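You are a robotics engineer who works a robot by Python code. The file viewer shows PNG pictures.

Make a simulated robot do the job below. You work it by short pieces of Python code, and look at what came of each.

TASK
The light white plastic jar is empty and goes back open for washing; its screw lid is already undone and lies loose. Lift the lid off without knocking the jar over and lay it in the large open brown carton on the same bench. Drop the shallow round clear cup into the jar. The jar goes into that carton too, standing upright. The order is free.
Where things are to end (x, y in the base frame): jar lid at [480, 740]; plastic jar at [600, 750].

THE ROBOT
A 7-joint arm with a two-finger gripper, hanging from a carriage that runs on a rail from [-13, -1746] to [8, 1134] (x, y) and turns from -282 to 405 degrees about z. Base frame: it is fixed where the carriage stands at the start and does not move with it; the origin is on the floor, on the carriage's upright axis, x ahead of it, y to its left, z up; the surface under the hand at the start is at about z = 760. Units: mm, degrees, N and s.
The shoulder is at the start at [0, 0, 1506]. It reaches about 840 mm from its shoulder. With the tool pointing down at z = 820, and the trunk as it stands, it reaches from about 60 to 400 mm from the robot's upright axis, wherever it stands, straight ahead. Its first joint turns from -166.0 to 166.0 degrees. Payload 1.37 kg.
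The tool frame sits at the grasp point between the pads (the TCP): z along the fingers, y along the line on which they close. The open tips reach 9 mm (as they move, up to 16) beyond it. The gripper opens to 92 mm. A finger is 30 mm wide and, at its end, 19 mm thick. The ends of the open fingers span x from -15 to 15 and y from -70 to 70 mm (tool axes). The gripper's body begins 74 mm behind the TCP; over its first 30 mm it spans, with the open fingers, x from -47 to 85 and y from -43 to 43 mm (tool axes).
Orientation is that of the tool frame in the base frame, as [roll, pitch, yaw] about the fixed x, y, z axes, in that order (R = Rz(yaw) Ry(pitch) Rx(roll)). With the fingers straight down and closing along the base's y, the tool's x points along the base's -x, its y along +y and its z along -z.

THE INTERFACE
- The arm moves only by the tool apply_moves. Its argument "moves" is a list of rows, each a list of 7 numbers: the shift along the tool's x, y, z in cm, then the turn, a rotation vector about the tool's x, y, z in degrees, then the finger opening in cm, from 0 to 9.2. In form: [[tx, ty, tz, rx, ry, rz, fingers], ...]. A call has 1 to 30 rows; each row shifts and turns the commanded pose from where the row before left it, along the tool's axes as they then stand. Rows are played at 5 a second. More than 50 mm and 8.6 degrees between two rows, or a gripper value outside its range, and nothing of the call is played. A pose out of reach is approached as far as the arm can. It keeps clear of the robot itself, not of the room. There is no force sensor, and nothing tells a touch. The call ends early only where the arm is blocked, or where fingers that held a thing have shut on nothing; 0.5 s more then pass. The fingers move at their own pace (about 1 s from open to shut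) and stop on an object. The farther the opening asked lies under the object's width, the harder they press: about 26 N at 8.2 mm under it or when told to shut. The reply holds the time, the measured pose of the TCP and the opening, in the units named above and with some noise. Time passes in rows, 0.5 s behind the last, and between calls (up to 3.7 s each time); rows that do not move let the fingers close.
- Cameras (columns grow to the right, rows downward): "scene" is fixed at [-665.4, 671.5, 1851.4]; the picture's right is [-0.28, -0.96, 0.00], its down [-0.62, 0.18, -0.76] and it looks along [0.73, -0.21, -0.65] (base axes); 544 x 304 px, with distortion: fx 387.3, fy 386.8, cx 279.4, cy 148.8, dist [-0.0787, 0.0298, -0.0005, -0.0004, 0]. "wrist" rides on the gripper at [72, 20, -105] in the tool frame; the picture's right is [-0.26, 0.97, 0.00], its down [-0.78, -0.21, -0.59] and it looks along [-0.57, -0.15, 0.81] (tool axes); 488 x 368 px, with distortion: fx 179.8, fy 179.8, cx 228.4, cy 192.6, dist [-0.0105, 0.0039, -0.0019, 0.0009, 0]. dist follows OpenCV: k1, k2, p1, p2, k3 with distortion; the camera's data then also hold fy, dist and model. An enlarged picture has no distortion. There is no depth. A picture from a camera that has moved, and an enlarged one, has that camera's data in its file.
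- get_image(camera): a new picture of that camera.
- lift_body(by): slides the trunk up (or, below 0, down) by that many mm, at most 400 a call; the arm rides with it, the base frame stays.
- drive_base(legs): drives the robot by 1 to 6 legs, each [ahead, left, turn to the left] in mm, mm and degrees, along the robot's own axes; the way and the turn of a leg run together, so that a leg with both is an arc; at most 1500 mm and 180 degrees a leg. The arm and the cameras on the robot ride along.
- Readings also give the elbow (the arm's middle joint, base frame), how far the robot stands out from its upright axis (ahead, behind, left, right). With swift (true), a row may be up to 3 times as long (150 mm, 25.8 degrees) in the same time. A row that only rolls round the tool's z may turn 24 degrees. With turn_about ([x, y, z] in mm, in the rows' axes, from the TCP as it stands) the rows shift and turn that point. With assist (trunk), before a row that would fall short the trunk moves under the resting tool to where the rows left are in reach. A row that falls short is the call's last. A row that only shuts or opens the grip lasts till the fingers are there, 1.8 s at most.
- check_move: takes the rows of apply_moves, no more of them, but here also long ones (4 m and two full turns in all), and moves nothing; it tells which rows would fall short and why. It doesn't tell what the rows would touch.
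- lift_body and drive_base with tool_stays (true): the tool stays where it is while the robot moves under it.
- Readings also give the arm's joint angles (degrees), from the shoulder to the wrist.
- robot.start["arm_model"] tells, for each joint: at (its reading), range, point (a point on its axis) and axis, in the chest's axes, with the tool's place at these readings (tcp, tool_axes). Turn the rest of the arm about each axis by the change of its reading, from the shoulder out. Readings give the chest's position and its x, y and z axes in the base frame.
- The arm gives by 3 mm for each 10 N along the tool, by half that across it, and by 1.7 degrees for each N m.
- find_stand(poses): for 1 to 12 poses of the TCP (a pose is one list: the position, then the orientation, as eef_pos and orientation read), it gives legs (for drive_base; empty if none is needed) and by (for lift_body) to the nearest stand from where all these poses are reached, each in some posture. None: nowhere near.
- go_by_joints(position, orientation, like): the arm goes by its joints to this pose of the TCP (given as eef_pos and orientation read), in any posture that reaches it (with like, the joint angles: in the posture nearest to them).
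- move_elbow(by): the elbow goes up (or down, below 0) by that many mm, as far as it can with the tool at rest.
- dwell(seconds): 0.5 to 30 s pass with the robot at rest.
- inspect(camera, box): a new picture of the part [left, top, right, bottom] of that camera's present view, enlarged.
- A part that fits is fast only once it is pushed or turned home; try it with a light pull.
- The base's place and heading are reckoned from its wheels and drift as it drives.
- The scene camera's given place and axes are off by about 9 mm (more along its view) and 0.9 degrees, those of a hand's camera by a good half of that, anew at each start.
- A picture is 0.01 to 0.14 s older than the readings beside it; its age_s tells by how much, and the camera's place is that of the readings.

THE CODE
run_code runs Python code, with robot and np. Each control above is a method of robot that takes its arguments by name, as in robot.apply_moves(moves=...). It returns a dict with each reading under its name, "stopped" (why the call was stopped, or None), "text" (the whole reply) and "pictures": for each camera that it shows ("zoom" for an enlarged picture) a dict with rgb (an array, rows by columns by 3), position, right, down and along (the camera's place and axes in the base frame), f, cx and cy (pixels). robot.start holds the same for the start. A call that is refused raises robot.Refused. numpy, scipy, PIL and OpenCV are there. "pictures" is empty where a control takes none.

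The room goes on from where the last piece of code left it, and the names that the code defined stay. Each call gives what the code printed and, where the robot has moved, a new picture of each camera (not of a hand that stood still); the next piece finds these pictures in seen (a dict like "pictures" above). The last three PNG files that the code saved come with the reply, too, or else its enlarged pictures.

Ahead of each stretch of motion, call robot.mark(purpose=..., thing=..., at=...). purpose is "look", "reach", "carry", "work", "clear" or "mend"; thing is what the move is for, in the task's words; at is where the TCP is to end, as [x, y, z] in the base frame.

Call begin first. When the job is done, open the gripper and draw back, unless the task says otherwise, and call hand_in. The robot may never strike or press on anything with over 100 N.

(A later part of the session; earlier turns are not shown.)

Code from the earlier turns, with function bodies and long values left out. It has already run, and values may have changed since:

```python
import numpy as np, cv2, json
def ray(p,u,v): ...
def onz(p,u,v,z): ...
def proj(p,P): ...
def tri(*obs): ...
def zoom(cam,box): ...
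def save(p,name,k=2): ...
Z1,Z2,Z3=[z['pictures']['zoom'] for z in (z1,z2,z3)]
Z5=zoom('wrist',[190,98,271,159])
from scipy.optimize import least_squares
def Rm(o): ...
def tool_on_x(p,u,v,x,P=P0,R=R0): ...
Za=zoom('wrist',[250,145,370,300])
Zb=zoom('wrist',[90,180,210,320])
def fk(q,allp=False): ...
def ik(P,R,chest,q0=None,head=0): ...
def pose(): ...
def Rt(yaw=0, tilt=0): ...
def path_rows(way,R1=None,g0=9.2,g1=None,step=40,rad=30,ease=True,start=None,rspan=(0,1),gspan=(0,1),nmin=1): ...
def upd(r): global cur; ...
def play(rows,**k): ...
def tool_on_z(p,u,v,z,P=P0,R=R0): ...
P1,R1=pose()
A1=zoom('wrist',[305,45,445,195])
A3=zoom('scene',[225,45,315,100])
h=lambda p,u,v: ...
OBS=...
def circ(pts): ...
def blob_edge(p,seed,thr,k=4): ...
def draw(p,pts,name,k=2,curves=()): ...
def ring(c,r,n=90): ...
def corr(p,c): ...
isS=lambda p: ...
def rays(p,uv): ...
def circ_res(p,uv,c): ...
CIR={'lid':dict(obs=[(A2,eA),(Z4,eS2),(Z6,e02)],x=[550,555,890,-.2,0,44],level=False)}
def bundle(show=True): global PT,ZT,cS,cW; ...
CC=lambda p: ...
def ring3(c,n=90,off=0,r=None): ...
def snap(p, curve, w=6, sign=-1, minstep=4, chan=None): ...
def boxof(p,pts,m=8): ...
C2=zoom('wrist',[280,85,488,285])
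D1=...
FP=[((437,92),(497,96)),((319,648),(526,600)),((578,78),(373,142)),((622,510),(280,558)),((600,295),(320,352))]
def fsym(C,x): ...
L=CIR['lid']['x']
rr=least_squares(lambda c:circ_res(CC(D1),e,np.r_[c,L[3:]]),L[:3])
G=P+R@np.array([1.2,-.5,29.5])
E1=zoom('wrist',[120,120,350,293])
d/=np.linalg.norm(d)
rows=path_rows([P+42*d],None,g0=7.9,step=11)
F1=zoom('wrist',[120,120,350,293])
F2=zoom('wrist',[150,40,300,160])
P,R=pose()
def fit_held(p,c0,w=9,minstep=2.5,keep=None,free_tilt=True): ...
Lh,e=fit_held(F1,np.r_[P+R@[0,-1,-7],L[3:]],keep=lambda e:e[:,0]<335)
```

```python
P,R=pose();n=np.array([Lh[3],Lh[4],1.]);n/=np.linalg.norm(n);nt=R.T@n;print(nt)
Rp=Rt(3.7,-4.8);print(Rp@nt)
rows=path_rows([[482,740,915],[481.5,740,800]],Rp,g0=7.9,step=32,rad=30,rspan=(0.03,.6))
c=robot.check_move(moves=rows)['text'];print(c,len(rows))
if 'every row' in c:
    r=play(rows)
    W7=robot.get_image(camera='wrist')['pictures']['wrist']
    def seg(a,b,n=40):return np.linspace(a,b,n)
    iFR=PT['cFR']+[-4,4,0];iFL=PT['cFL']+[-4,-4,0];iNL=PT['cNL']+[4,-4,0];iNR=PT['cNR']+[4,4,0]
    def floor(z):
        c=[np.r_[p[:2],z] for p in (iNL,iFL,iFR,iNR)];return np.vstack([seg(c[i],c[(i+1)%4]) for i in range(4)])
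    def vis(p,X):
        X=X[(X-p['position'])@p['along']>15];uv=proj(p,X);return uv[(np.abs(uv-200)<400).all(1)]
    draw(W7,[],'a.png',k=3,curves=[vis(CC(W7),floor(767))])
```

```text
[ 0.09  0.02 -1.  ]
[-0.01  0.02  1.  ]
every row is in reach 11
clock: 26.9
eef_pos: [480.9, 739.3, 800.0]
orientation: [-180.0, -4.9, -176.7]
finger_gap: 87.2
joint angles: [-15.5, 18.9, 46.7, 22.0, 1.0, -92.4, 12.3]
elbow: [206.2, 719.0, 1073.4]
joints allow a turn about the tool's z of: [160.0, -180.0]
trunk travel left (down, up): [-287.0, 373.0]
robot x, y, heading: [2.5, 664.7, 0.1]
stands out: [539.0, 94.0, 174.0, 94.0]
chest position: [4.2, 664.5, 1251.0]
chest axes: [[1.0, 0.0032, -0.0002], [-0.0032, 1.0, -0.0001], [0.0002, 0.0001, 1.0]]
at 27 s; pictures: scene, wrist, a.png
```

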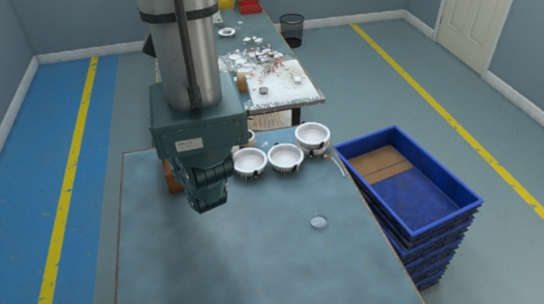

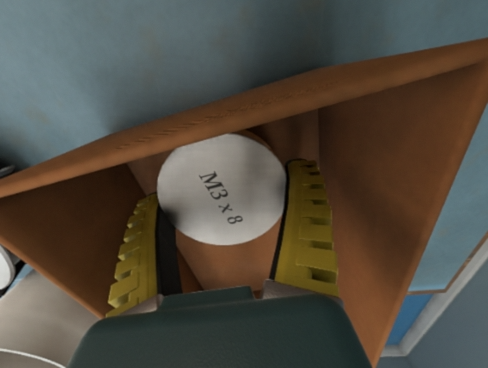

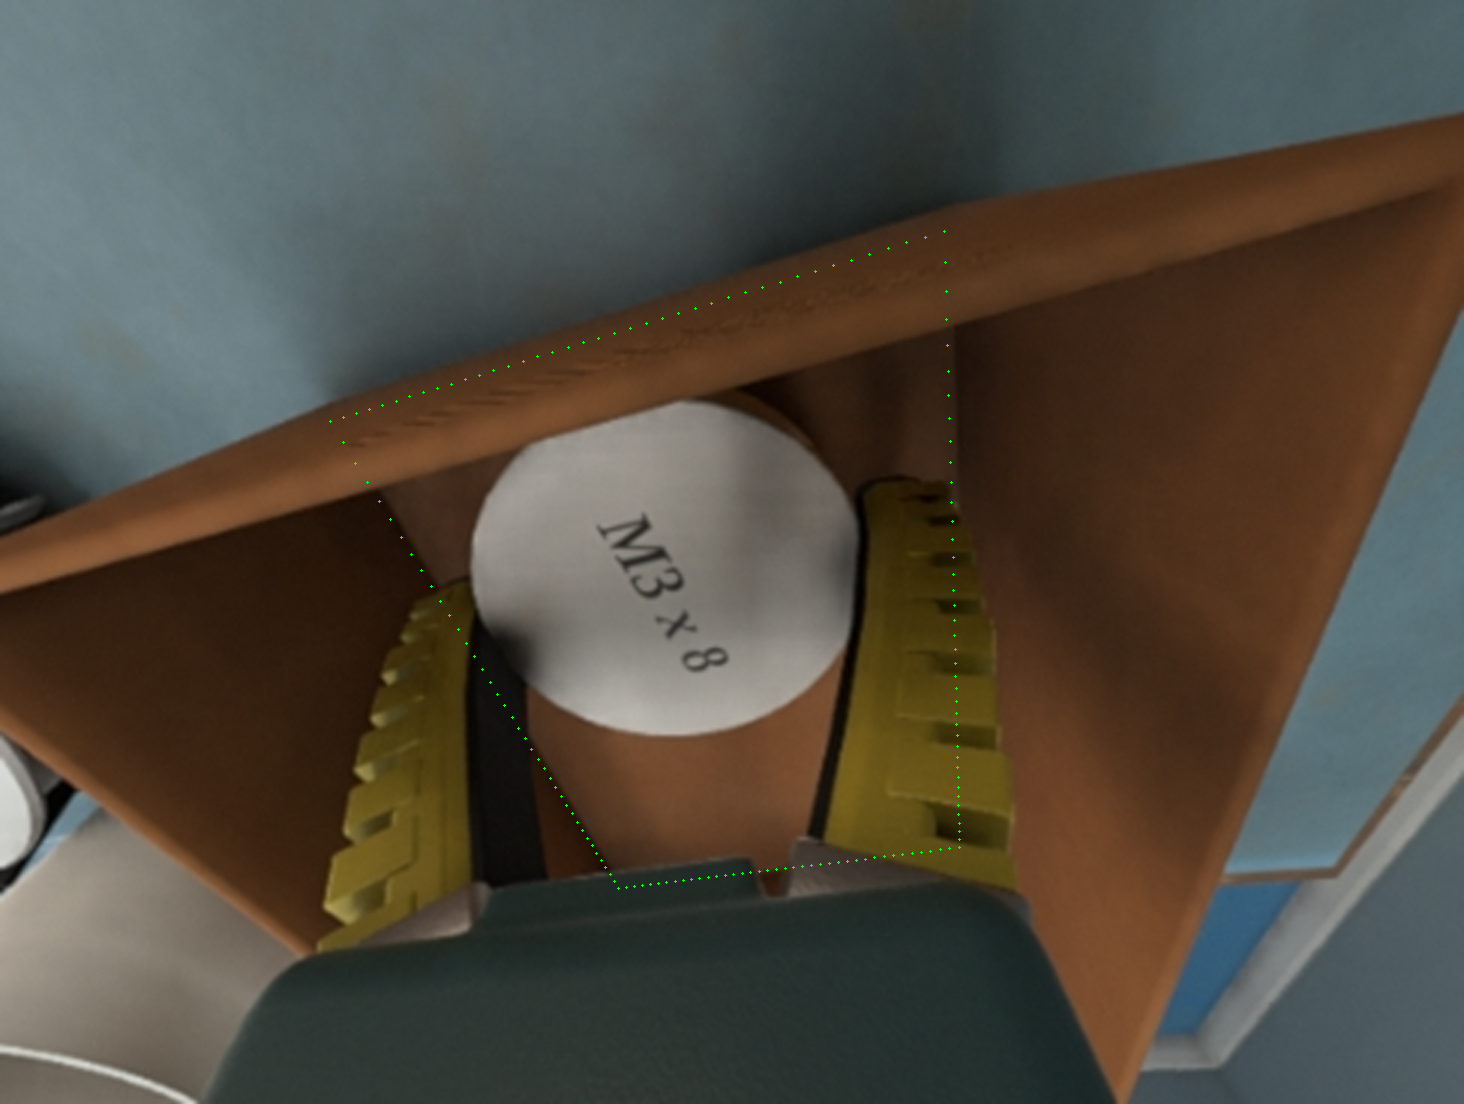

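```python
t3=lambda p,u,v:(CC(p),u/3-.33,v/3-.33)
print(CC(W7)['position'])
for z in (860,863,866):
    print(z,[onz(*t3(W7,*uv),z)[:2].round(1) for uv in [(0,597),(700,396),(1460,182),(1300,610),(1190,900),(0,715),(310,945)]])
for z in (764,767,770):
    print('floor',z,[onz(*t3(W7,*uv),z)[:2].round(1) for uv in [(955,330),(958,500),(372,492),(430,587),(605,868)]])
for z in (760,764):print('base',[onz(*t3(W7,*uv),z)[:2].round(1) for uv in [(950,206),(322,404)]],onz(*t3(W7,1341,876),z))
for z in (764,767,770):
    print('floor C2',z,[onz(*h(CC(C2),*uv),z)[:2].round(1) for uv in [(654,205),(587,503)]],[onz(*h(CC(A1),*uv),z)[:2].round(1) for uv in [(563,146),(505,531)]])
```

```text
[415.82 757.62 910.71]
860 [array([433.4, 669.5]), array([427.1, 755.3]), array([423.4, 813. ]), array([463.1, 816.2]), array([524.7, 820.6]), array([450. , 651.9]), array([516.2, 658.5])]
863 [array([432.4, 674.7]), array([426.5, 755.4]), array([422.9, 809.8]), array([460.3, 812.8]), array([518.2, 816.9]), array([448. , 658.2]), array([510.3, 664.3])]
866 [array([431.3, 679.9]), array([425.8, 755.5]), array([422.5, 806.5]), array([457.5, 809.3]), array([511.8, 813.1]), array([446. , 664.4]), array([504.3, 670.2])]
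floor 764 [array([445.5, 815.3]), array([492. , 818.4]), array([456.3, 650.3]), array([490.6, 652.5]), array([656.4, 663.7])]
floor 767 [array([444.9, 814.1]), array([490.4, 817.1]), array([455.5, 652.5]), array([489.1, 654.6]), array([651.5, 665.6])]
floor 770 [array([444.3, 813. ]), array([488.9, 815.9]), array([454.6, 654.7]), array([487.5, 656.8]), array([646.6, 667.6])]
base [array([419.4, 814.5]), array([430.5, 646.7])] [ 727.78 1006.85  760.  ]
base [array([419.3, 813. ]), array([430.1, 649.6])] [ 719.5  1000.23  764.  ]
floor C2 764 [array([488.8, 817.8]), array([669.4, 832.7])] [array([452.2, 816.1]), array([666. , 831.8])]
floor C2 767 [array([487. , 815.3]), array([665.6, 829.9])] [array([451.4, 814. ]), array([664. , 829.6])]
floor C2 770 [array([485.1, 812.7]), array([661.7, 827.2])] [array([450.7, 811.9]), array([662.1, 827.3])]
at 27 s; pictures: none, as the robot has not moved
```

```python
robot.mark(purpose='carry',thing='jar lid',at=[480,740,777])
rows=path_rows([[480.5,740.5,777.5]],None,g0=7.9,step=10)
r=play(rows)
if not r['stopped']:
    robot.mark(purpose='clear',thing='jar lid',at=[478,738,895])
    rows=[[0,0,0,0,0,0,9.2]]+path_rows([[480,739.5,810],[478,738,895]],Rt(2,0),g0=9.2,step=32,rspan=(.25,1))
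    print(robot.check_move(moves=rows)['text'])
    r=play(rows)
    W8=robot.get_image(camera='wrist')['pictures']['wrist']
    draw(W8,[],'a.png',k=3,curves=[vis(CC(W8),floor(764)),vis(CC(W8),ring([480,740,784],44))])
```

```text
clock: 28.1
eef_pos: [479.3, 740.6, 778.6]
orientation: [-180.0, -4.9, -176.7]
finger_gap: 87.2
joint angles: [-15.7, 21.0, 42.4, 20.6, 1.0, -88.8, 12.5]
elbow: [205.4, 721.0, 1065.6]
joints allow a turn about the tool's z of: [160.0, -180.0]
trunk travel left (down, up): [-287.0, 373.0]
robot x, y, heading: [2.5, 664.7, 0.1]
stands out: [539.0, 94.0, 176.0, 94.0]
chest position: [4.2, 664.5, 1251.0]
chest axes: [[1.0, 0.0032, -0.0002], [-0.0032, 1.0, 0.0], [0.0002, 0.0, 1.0]]
every row is in reach
clock: 30.2
eef_pos: [479.9, 736.5, 893.9]
orientation: [179.8, 0.4, -177.6]
finger_gap: 92.0
joint angles: [-15.7, 9.1, 64.0, 30.4, 0.1, -103.0, 13.6]
elbow: [181.5, 712.0, 1087.9]
joints allow a turn about the tool's z of: [150.0, -180.0]
trunk travel left (down, up): [-287.0, 373.0]
robot x, y, heading: [2.5, 664.7, 0.1]
stands out: [523.0, 94.0, 172.0, 94.0]
chest position: [4.6, 664.6, 1251.0]
chest axes: [[1.0, 0.0032, 0.0001], [-0.0032, 1.0, 0.0], [-0.0001, 0.0, 1.0]]
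at 30 s; pictures: scene, wrist, a.png
```

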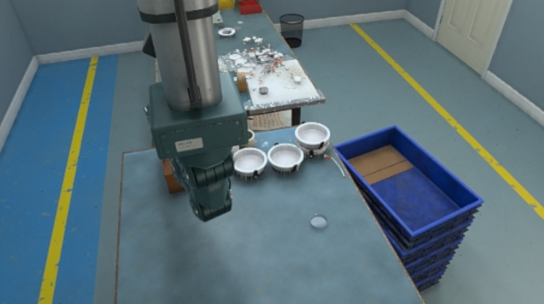

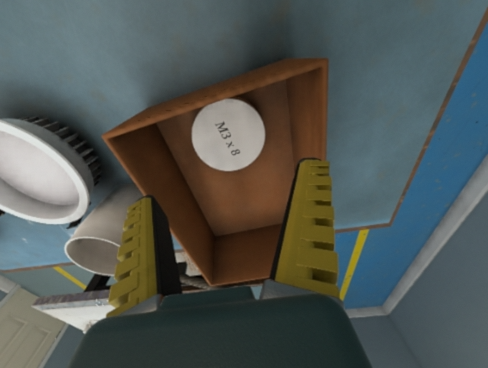

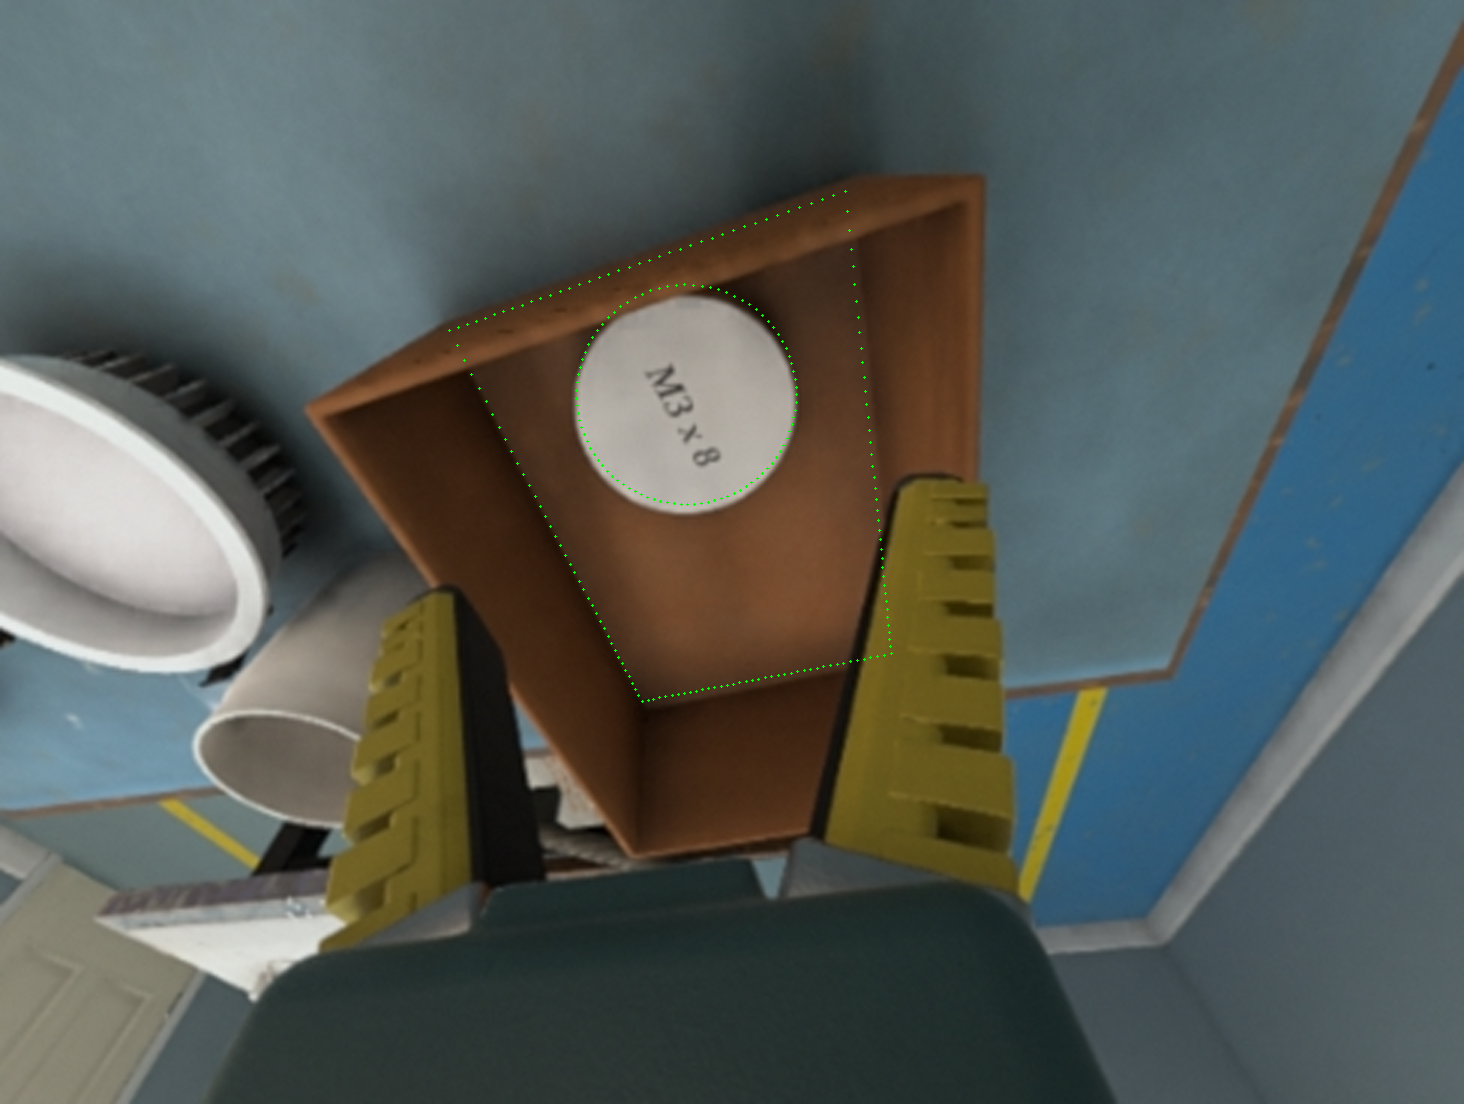

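```python
G1=zoom('wrist',[55,180,165,285]);G2=zoom('wrist',[180,88,280,180]);G3=zoom('scene',[275,195,365,250])
for k,uv in dict(cNL=(987,175),cNR=(303,407),bNL=(860,177),bNR=(442,324),tab=(1173,679),cFR=(632,859)).items():OBS[k].append((W8,uv[0]/3-.33,uv[1]/3-.33))
for k,uv in dict(bNL=(950,206),bNR=(322,404),tab=(1341,876)).items():OBS[k].append((W7,uv[0]/3-.33,uv[1]/3-.33))
bundle()
print('cup',tri((CC(Z2),264,140.5),(CC(Z5),237.5,186.5)))
cc=tri((CC(Z2),264,140.5),(CC(Z5),237.5,186.5))[0]
draw(G1,[],'a.png',curves=[proj(CC(G1),ring([565,557,872],42))])
draw(G3,[],'b.png',k=3,curves=[proj(CC(G3),ring(cc,31.5)),proj(CC(G3),ring([cc[0],cc[1],762],30))])
draw(Z5,[],'c.png',k=2,curves=[proj(CC(Z5),ring(cc,31.5)),proj(CC(Z5),ring([cc[0],cc[1],762],30))])
```

```text
cost 19.7 cW [ 2.07 -1.07 -2.08 -0.11 -0.13 -0.13] [0.35 1.91 2.05 0.07 0.06 0.07] cS [-4.76  0.73 -6.01 -0.07 -0.67 -0.32] table 763.9 2.1
cNL [419.22 816.79 862.5 ]
cNR [430.16 648.67 862.65]
cFR [675.37 665.38 864.43]
cFL [664.48 831.39 864.32]
bNL [418.84 815.56 764.01]
bNR [430.62 648.54 763.99]
iFL [660.51 827.66 771.32]
tab [ 726.59 1004.96  763.67]
spot [305.48 721.41 763.8 ]
lid [553.94 559.49 885.55  -0.31   0.08  43.97] sd [1.93 0.95 2.   0.02 0.02 0.31] [0.47, 0.31, 0.31, 0.42, 0.21, 0.39]
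cup (array([130.3, 315.4, 782.9]), [0.1, 0.1])
at 30 s; pictures: a.png, b.png, c.png
```

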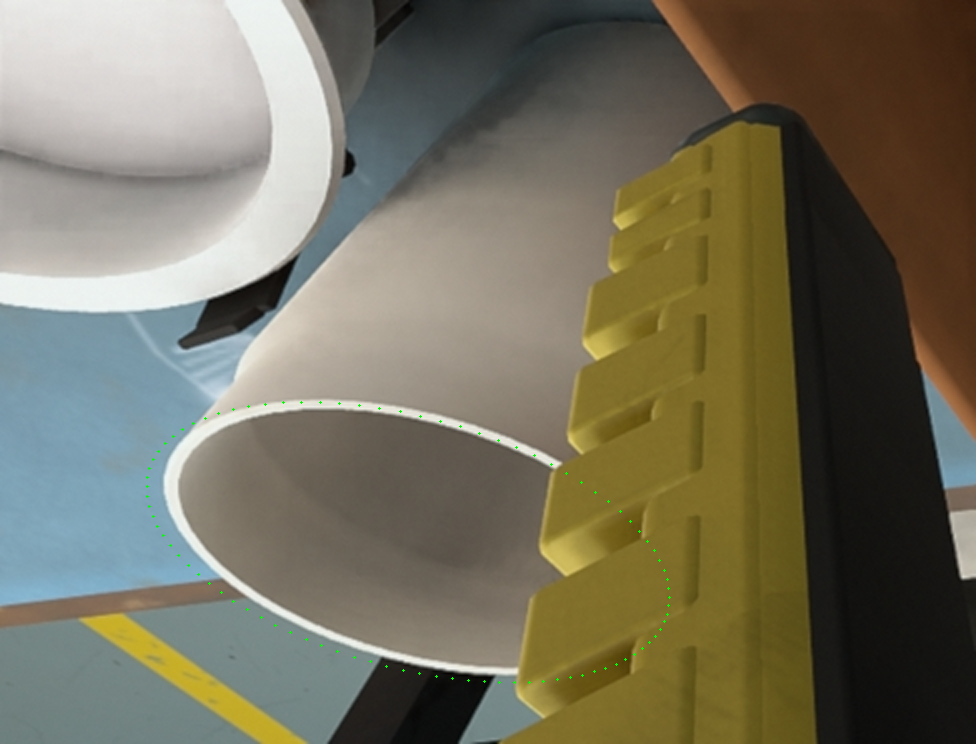

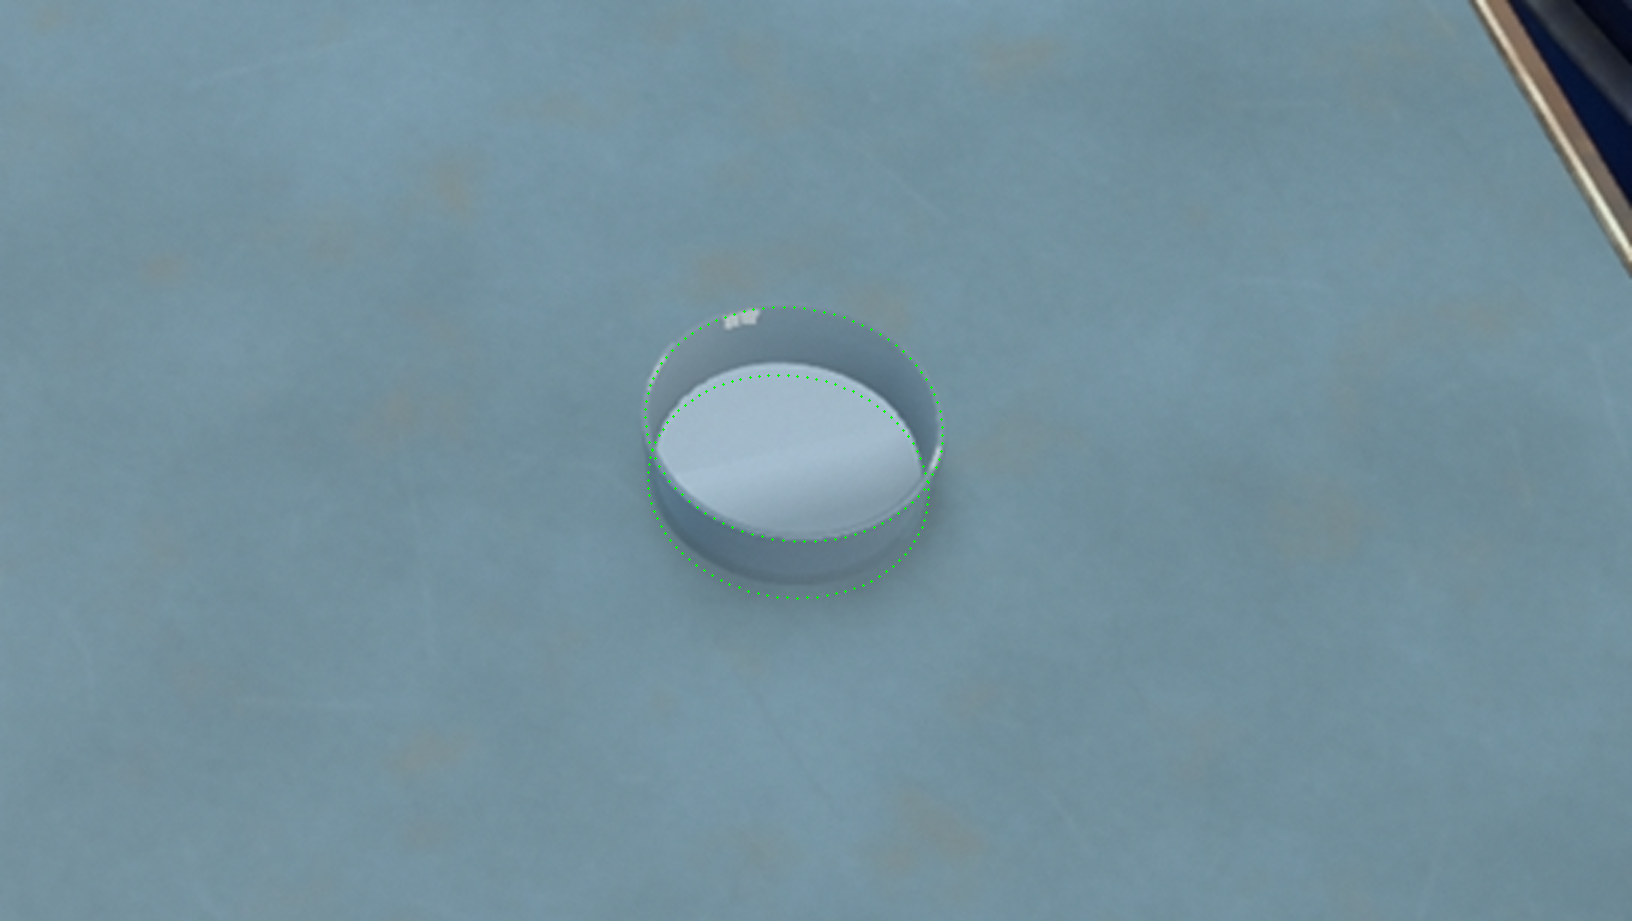

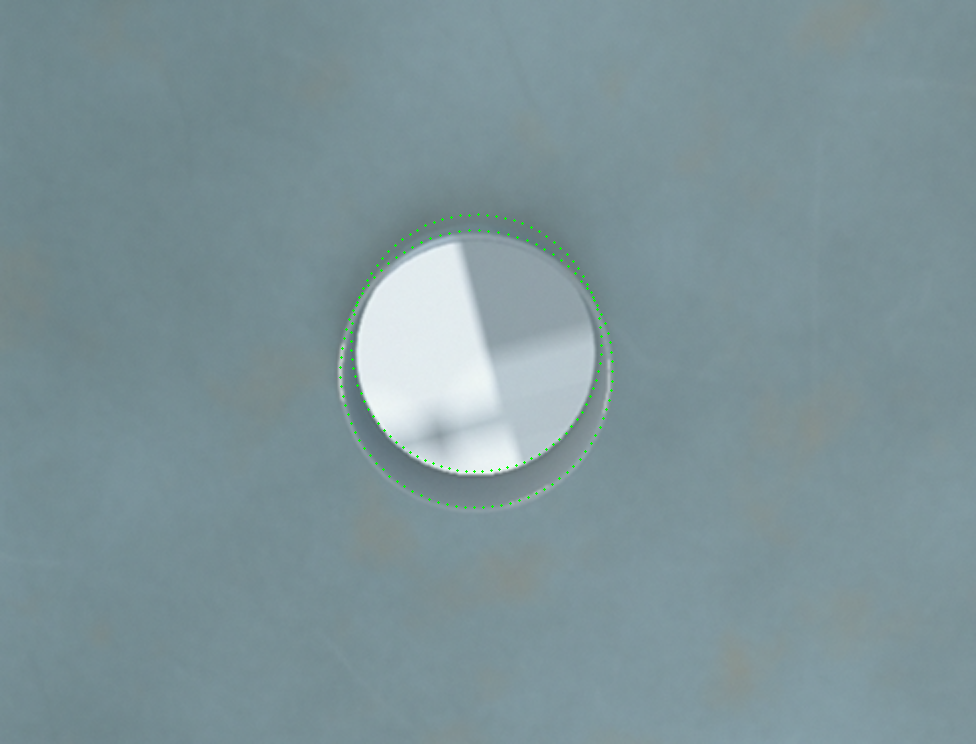

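```python
robot.mark(purpose='reach',thing='shallow round clear cup',at=[130,315,780])
rows=path_rows([[385,620,892],[131,316,845],[130,315,808]],Rt(),g0=9.2,step=46,rad=[60,40])
c=robot.check_move(moves=rows)['text'];print(c,len(rows))
if 'every row' in c:
    r=play(rows)
    W9=robot.get_image(camera='wrist')['pictures']['wrist']
    H1=zoom('wrist',boxof(W9,ring(cc,32),22));H2=zoom('scene',[270,175,370,245])
    draw(H1,[],'a.png',curves=[proj(CC(H1),ring(cc,31.7))]);save(H2,'b.png')
```

```text
every row is in reach 15
clock: 33.7
eef_pos: [131.8, 316.9, 811.7]
orientation: [-179.9, -0.2, -179.9]
finger_gap: 92.0
joint angles: [60.8, -25.9, 73.9, 49.2, -0.2, -97.2, -60.7]
elbow: [40.0, 600.4, 1032.2]
joints allow a turn about the tool's z of: [230.0, -110.0]
trunk travel left (down, up): [-287.0, 373.0]
robot x, y, heading: [2.5, 664.6, 0.1]
stands out: [316.0, 109.0, 143.0, 419.0]
chest position: [4.5, 664.4, 1251.0]
chest axes: [[1.0, 0.0032, 0.0], [-0.0032, 1.0, -0.0001], [0.0, 0.0001, 1.0]]
at 34 s; pictures: scene, wrist, a.png, b.png
```

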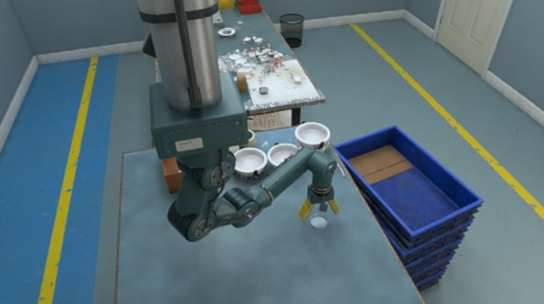

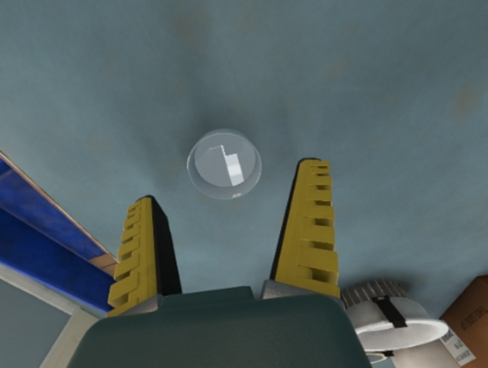

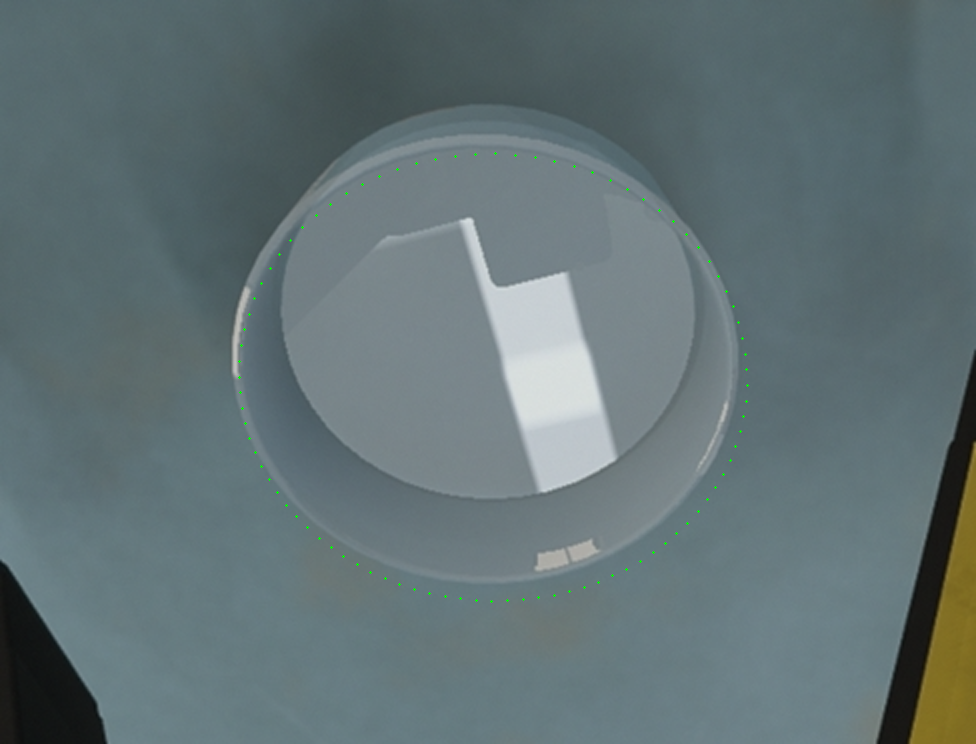

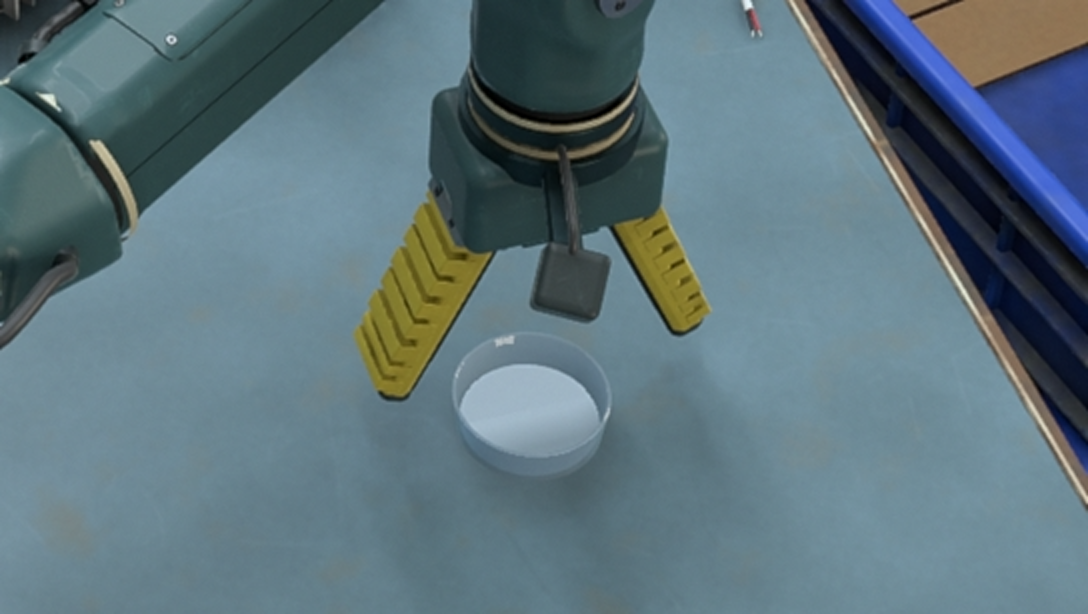

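```python
hp=lambda L_:np.array(L_)/2-.25
rimH=hp([(480,133),(400,146),(320,190),(262,252),(237,315),(232,360),(245,430),(290,505),(360,556),(440,580),(500,583),(580,568),(650,530),(710,463),(735,395),(738,345),(722,277),(680,215),(620,169),(550,140)])
botH=hp([(485,498),(400,478),(330,425),(290,355),(281,300),(292,245),(600,468),(660,410),(690,345),(693,290),(682,243)])
baseH=hp([(485,103),(420,112),(360,141),(550,111),(610,141)])
for z in (776,779,782,785):
    print(z,circ([onz(CC(H1),*p,z) for p in rimH]),circ([onz(CC(Z5),*p,z) for p in hp([(338,375),(611,375),(475,513),(475,233)])]),circ([onz(CC(G3),*p,z) for p in np.array([(642,420),(944,425),(780,303),(800,542)])/3-.33]))
for z in (758,761,764):print(z,circ([onz(CC(H1),*p,z) for p in botH]),circ([onz(CC(H1),*p,z) for p in baseH]))
print(H1['position'],W9['position'],seen['wrist']['position'])
P,R=pose();print(P+R@[72,20,-105])
```

```text
776 (array([131.2, 313.9]), np.float64(65.9), np.float64(0.24)) (array([133.2, 314.2]), np.float64(64.4), np.float64(0.14)) (array([136., 313.]), np.float64(64.6), np.float64(0.05))
779 (array([129.6, 314.5]), np.float64(64.5), np.float64(0.23)) (array([132.3, 314.5]), np.float64(64.1), np.float64(0.14)) (array([133.8, 314. ]), np.float64(64.4), np.float64(0.05))
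782 (array([128., 315.]), np.float64(63.1), np.float64(0.23)) (array([131.4, 314.7]), np.float64(63.7), np.float64(0.14)) (array([131.6, 315.1]), np.float64(64.3), np.float64(0.05))
785 (array([126.5, 315.5]), np.float64(61.7), np.float64(0.22)) (array([130.6, 314.9]), np.float64(63.3), np.float64(0.14)) (array([129.3, 316.1]), np.float64(64.1), np.float64(0.05))
758 (array([131.4, 313.9]), np.float64(58.7), np.float64(0.18)) (array([129.4, 314.4]), np.float64(58.8), np.float64(0.07))
761 (array([130. , 314.4]), np.float64(57.6), np.float64(0.17)) (array([128.1, 314.9]), np.float64(57.7), np.float64(0.07))
764 (array([128.6, 314.8]), np.float64(56.5), np.float64(0.17)) (array([126.7, 315.3]), np.float64(56.5), np.float64(0.06))
[ 59.  335.6 915.5] [ 59.  335.6 915.5] [ 59.  335.6 915.5]
[ 60.13 336.96 916.92]
at 34 s; pictures: none, as the robot has not moved
```

```python
robot.mark(purpose='reach',thing='shallow round clear cup',at=[130,314.5,780])
rows=path_rows([[130,314.5,780]],Rt(),g0=9.2,g1=7.8,step=13)+[[0,0,0,0,0,0,5.8]]
r=play(rows)
I1=zoom('wrist',[140,125,320,260]);I2=zoom('scene',[270,175,370,245])
P,R=pose()
draw(I1,[],'a.png',curves=[proj(CC(I1),ring([129.5,314.5,779.5],32.1))]);save(I2,'b.png')
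```

```text
clock: 35.3
eef_pos: [128.9, 315.3, 780.6]
orientation: [-180.0, 0.2, 179.8]
finger_gap: 60.9
joint angles: [61.6, -24.1, 69.9, 46.8, 0.2, -92.5, -61.2]
elbow: [40.3, 600.2, 1025.0]
joints allow a turn about the tool's z of: [230.0, -110.0]
trunk travel left (down, up): [-287.0, 373.0]
robot x, y, heading: [2.5, 664.7, 0.1]
stands out: [316.0, 106.0, 140.0, 400.0]
chest position: [4.5, 664.5, 1251.0]
chest axes: [[1.0, 0.0032, 0.0], [-0.0032, 1.0, -0.0001], [0.0, 0.0001, 1.0]]
at 35 s; pictures: scene, wrist, a.png, b.png
```

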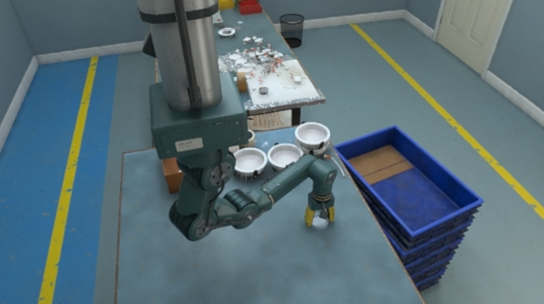

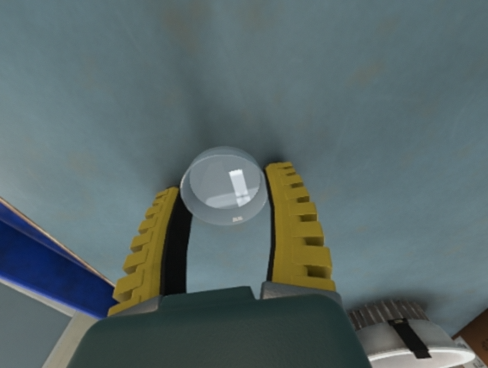

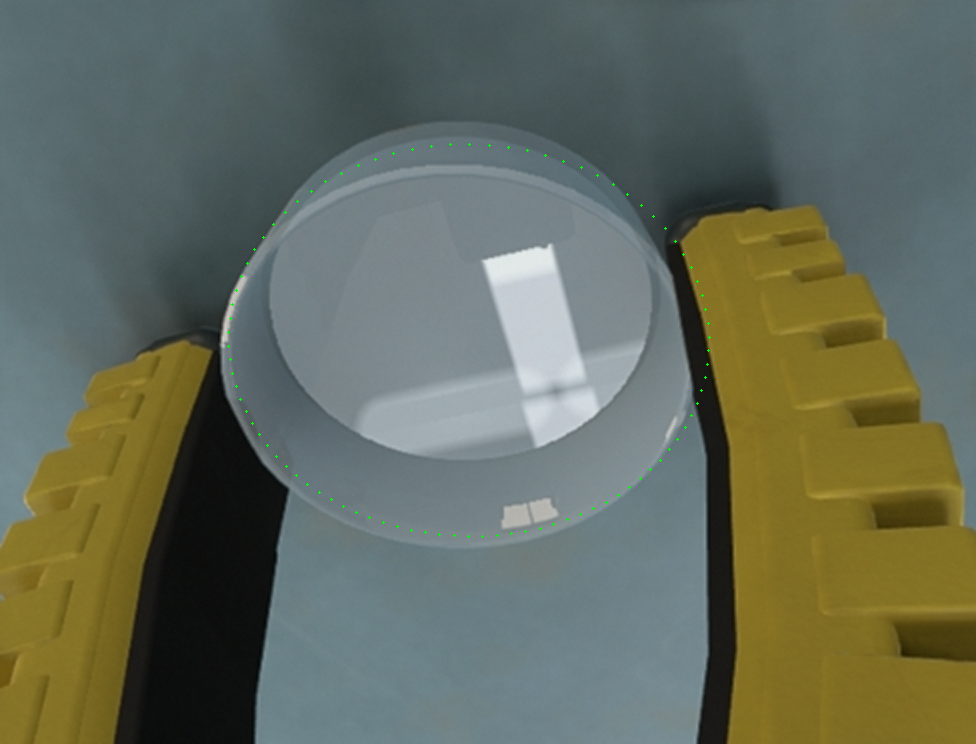

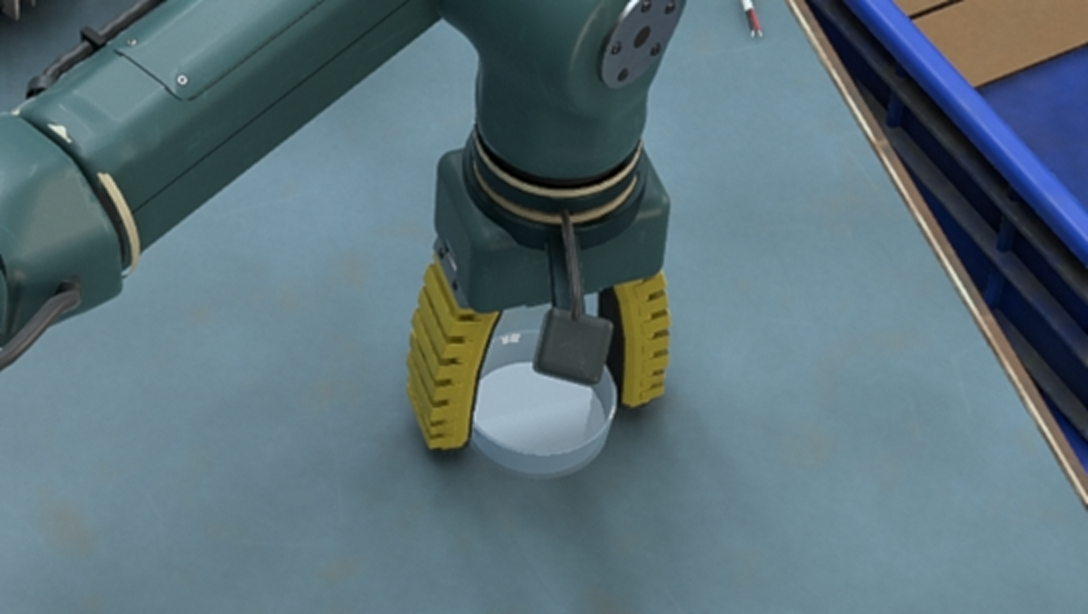

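```python
robot.mark(purpose='carry',thing='shallow round clear cup',at=[566,557,890])
P,R=pose()
rows=path_rows([P+[0,0,60],[380,452,925],[562,556,930]],Rt(),g0=5.8,step=40,rad=[30,100])
c=robot.check_move(moves=rows)['text'];print(c,len(rows))
if 'every row' in c:
    r=play(rows)
    J1=zoom('wrist',[140,100,320,240])
    draw(J1,[],'a.png',k=3,curves=[proj(CC(J1),ring([566,557,872],40))])
```

```text
every row is in reach 16
clock: 39.7
eef_pos: [561.7, 555.5, 927.4]
orientation: [-179.8, -0.1, 179.7]
finger_gap: 60.9
joint angles: [5.1, 46.1, 35.2, 14.6, -0.2, -96.0, -4.7]
elbow: [275.7, 641.6, 1155.3]
joints allow a turn about the tool's z of: [170.0, -160.0]
trunk travel left (down, up): [-287.0, 373.0]
robot x, y, heading: [2.5, 664.7, 0.1]
stands out: [604.0, 94.0, 94.0, 161.0]
chest position: [4.5, 664.5, 1251.0]
chest axes: [[1.0, 0.0032, 0.0001], [-0.0032, 1.0, -0.0001], [-0.0001, 0.0001, 1.0]]
at 40 s; pictures: scene, wrist, a.png
```

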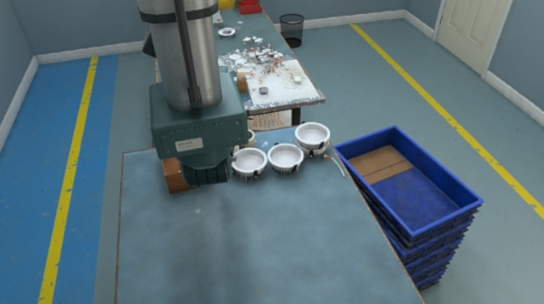

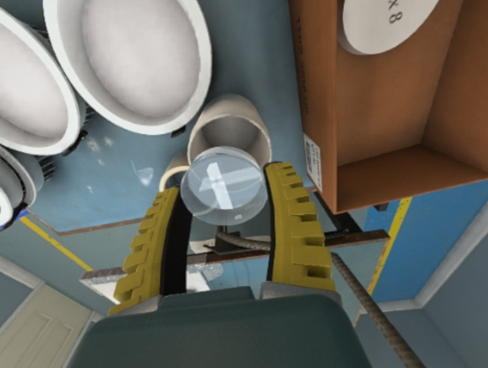

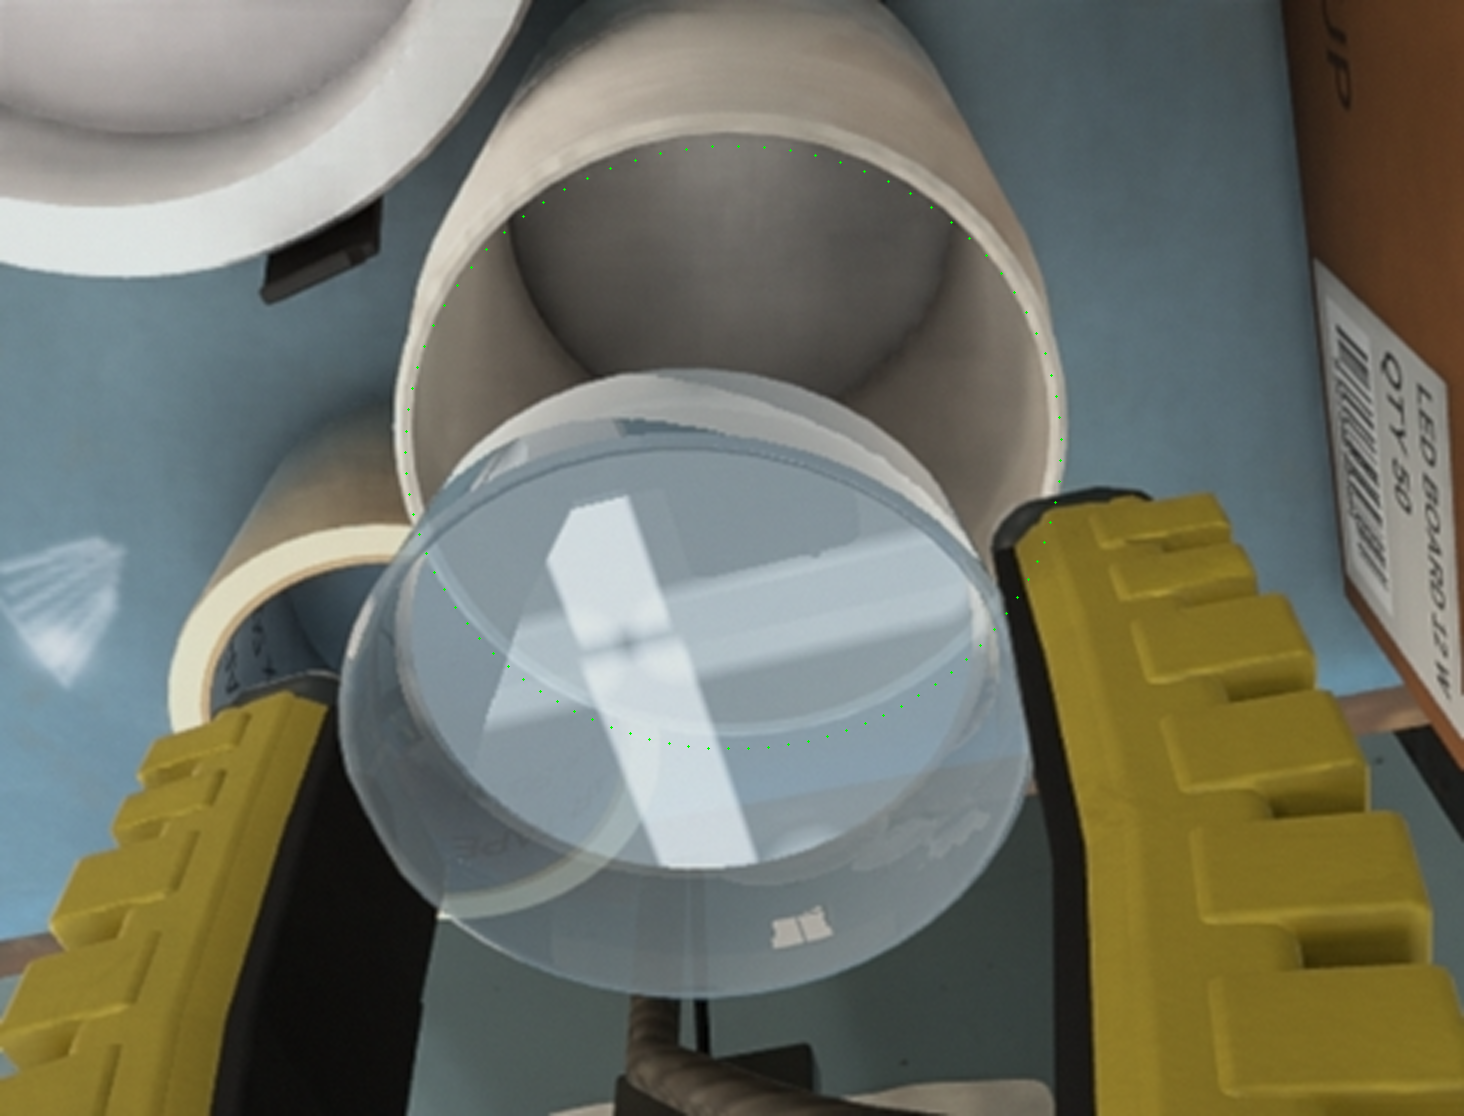

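```python
tp=lambda L_:np.array(L_)/3-.33
inJ=tp([(730,132),(620,150),(520,205),(455,280),(420,360),(413,430),(422,505),(850,155),(950,215),(1015,295),(1047,380),(1047,470),(730,727),(860,703),(560,678),(470,600)])
outJ=tp([(730,114),(394,430),(1068,420),(730,741),(404,505),(1062,480),(560,692),(865,716)])
inG=hp([(330,409),(250,417),(200,445),(179,487),(195,535),(250,589),(330,632),(420,658),(505,668),(430,423),(500,446),(550,468)])
outG=hp([(330,401),(250,407),(190,434),(164,485),(185,545),(250,598),(330,640),(420,665),(505,675),(430,414),(500,436),(555,461)])
for z in (866,869,872,875):
    print(z,'in',circ([onz(CC(J1),*p,z) for p in inJ]),circ([onz(CC(G1),*p,z) for p in inG]),'\n   out',circ([onz(CC(J1),*p,z) for p in outJ]),circ([onz(CC(G1),*p,z) for p in outG]))
P,R=pose()
rimJ=tp([(680,433),(560,453),(460,505),(385,585),(340,690),(360,800),(440,912),(560,978),(700,998),(850,965),(970,880),(1027,780),(990,580),(900,492),(800,447)])
x=least_squares(lambda x:circ_res(CC(J1),rimJ,np.r_[x,32.1]),np.r_[P,0,0]);print('cup rim',x.x,R.T@(x.x[:3]-P),np.std(x.fun))
cupH=np.r_[x.x,32.1]
J2=zoom('wrist',[140,100,320,240]);print(J1['position'],J2['position'],P+R@[72,20,-105])
draw(J1,np.r_[inJ,outJ,rimJ],'a.png',k=3,curves=[proj(CC(J1),ring3(cupH)),proj(CC(J1),ring3(cupH,off=-19.5,r=29.5))])
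```

```text
866 in (array([566.2, 556.7]), np.float64(80.3), np.float64(0.16)) (array([571.2, 550.1]), np.float64(80.4), np.float64(0.2)) 
   out (array([566.5, 556.7]), np.float64(84.6), np.float64(0.28)) (array([571.5, 550.1]), np.float64(85.6), np.float64(0.22))
869 in (array([564.9, 557.1]), np.float64(78.9), np.float64(0.15)) (array([567.6, 554.7]), np.float64(78.6), np.float64(0.19)) 
   out (array([565.1, 557.1]), np.float64(83.1), np.float64(0.27)) (array([567.9, 554.6]), np.float64(83.7), np.float64(0.22))
872 in (array([563.5, 557.5]), np.float64(77.4), np.float64(0.15)) (array([563.9, 559.2]), np.float64(76.8), np.float64(0.19)) 
   out (array([563.7, 557.4]), np.float64(81.6), np.float64(0.27)) (array([564.2, 559.2]), np.float64(81.8), np.float64(0.21))
875 in (array([562.1, 557.9]), np.float64(76.0), np.float64(0.15)) (array([560.3, 563.8]), np.float64(75.0), np.float64(0.18)) 
   out (array([562.3, 557.8]), np.float64(80.0), np.float64(0.26)) (array([560.5, 563.8]), np.float64(79.9), np.float64(0.21))
cup rim [566.31 552.95 925.22  -0.     0.03] [-4.63 -2.52  2.18] 0.13226666792785555
[ 491.5  575.3 1031.4] [ 491.5  575.3 1031.4] [ 489.99  576.24 1032.46]
at 40 s; pictures: a.png
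```

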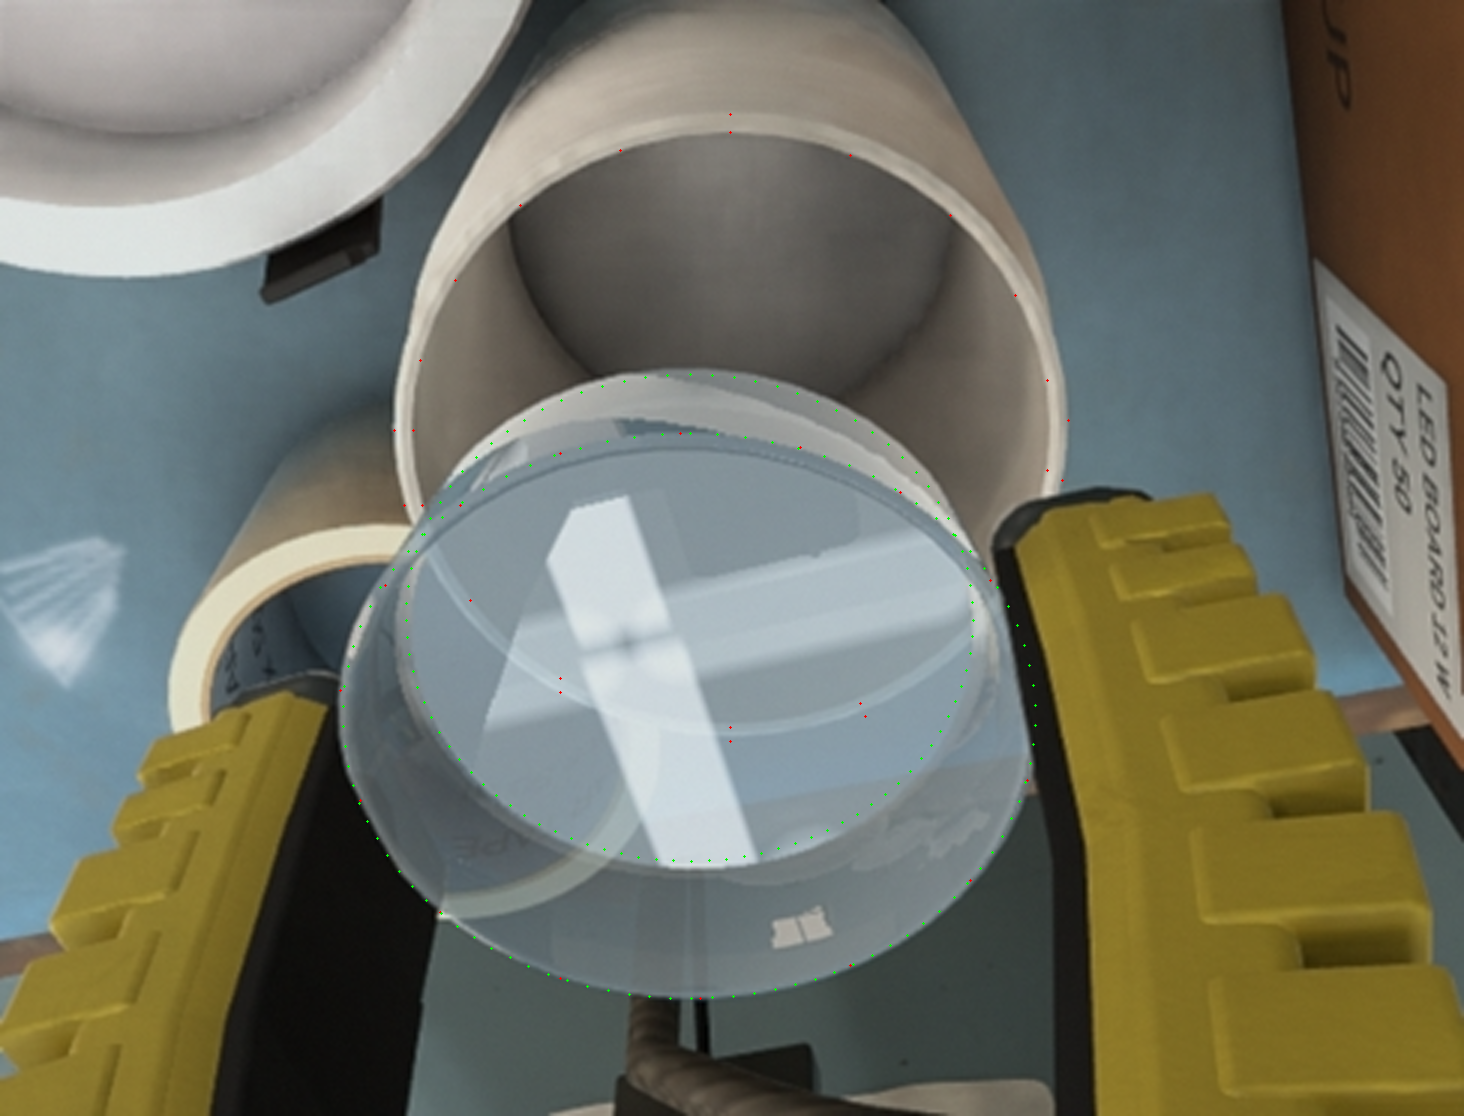

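```python
P,R=pose();T=P+[-1.5,4.2,-39]
robot.mark(purpose='carry',thing='shallow round clear cup',at=T.round(0).tolist())
rows=path_rows([P+[-1.5,4.2,-24],T],None,g0=5.8,step=13,rad=8)
r=play(rows)
K1=zoom('wrist',[140,110,320,250])
P2,R2=pose();c2=cupH.copy();c2[:3]+=P2-P
draw(K1,[],'a.png',k=3,curves=[proj(CC(K1),ring([564,557.3,871],39)),proj(CC(K1),ring3(c2))]);print(c2)
```

```text
clock: 41.1
eef_pos: [560.3, 557.7, 887.6]
orientation: [-179.8, -0.1, 179.8]
finger_gap: 60.9
joint angles: [4.7, 45.3, 31.3, 14.5, -0.2, -91.3, -4.3]
elbow: [273.9, 640.9, 1137.1]
joints allow a turn about the tool's z of: [170.0, -160.0]
trunk travel left (down, up): [-287.0, 373.0]
robot x, y, heading: [2.5, 664.7, 0.1]
stands out: [603.0, 94.0, 94.0, 157.0]
chest position: [4.4, 664.5, 1251.0]
chest axes: [[1.0, 0.0032, 0.0], [-0.0032, 1.0, 0.0], [0.0, 0.0, 1.0]]
[564.91 555.15 885.42  -0.     0.03  32.1 ]
at 41 s; pictures: scene, wrist, a.png
```

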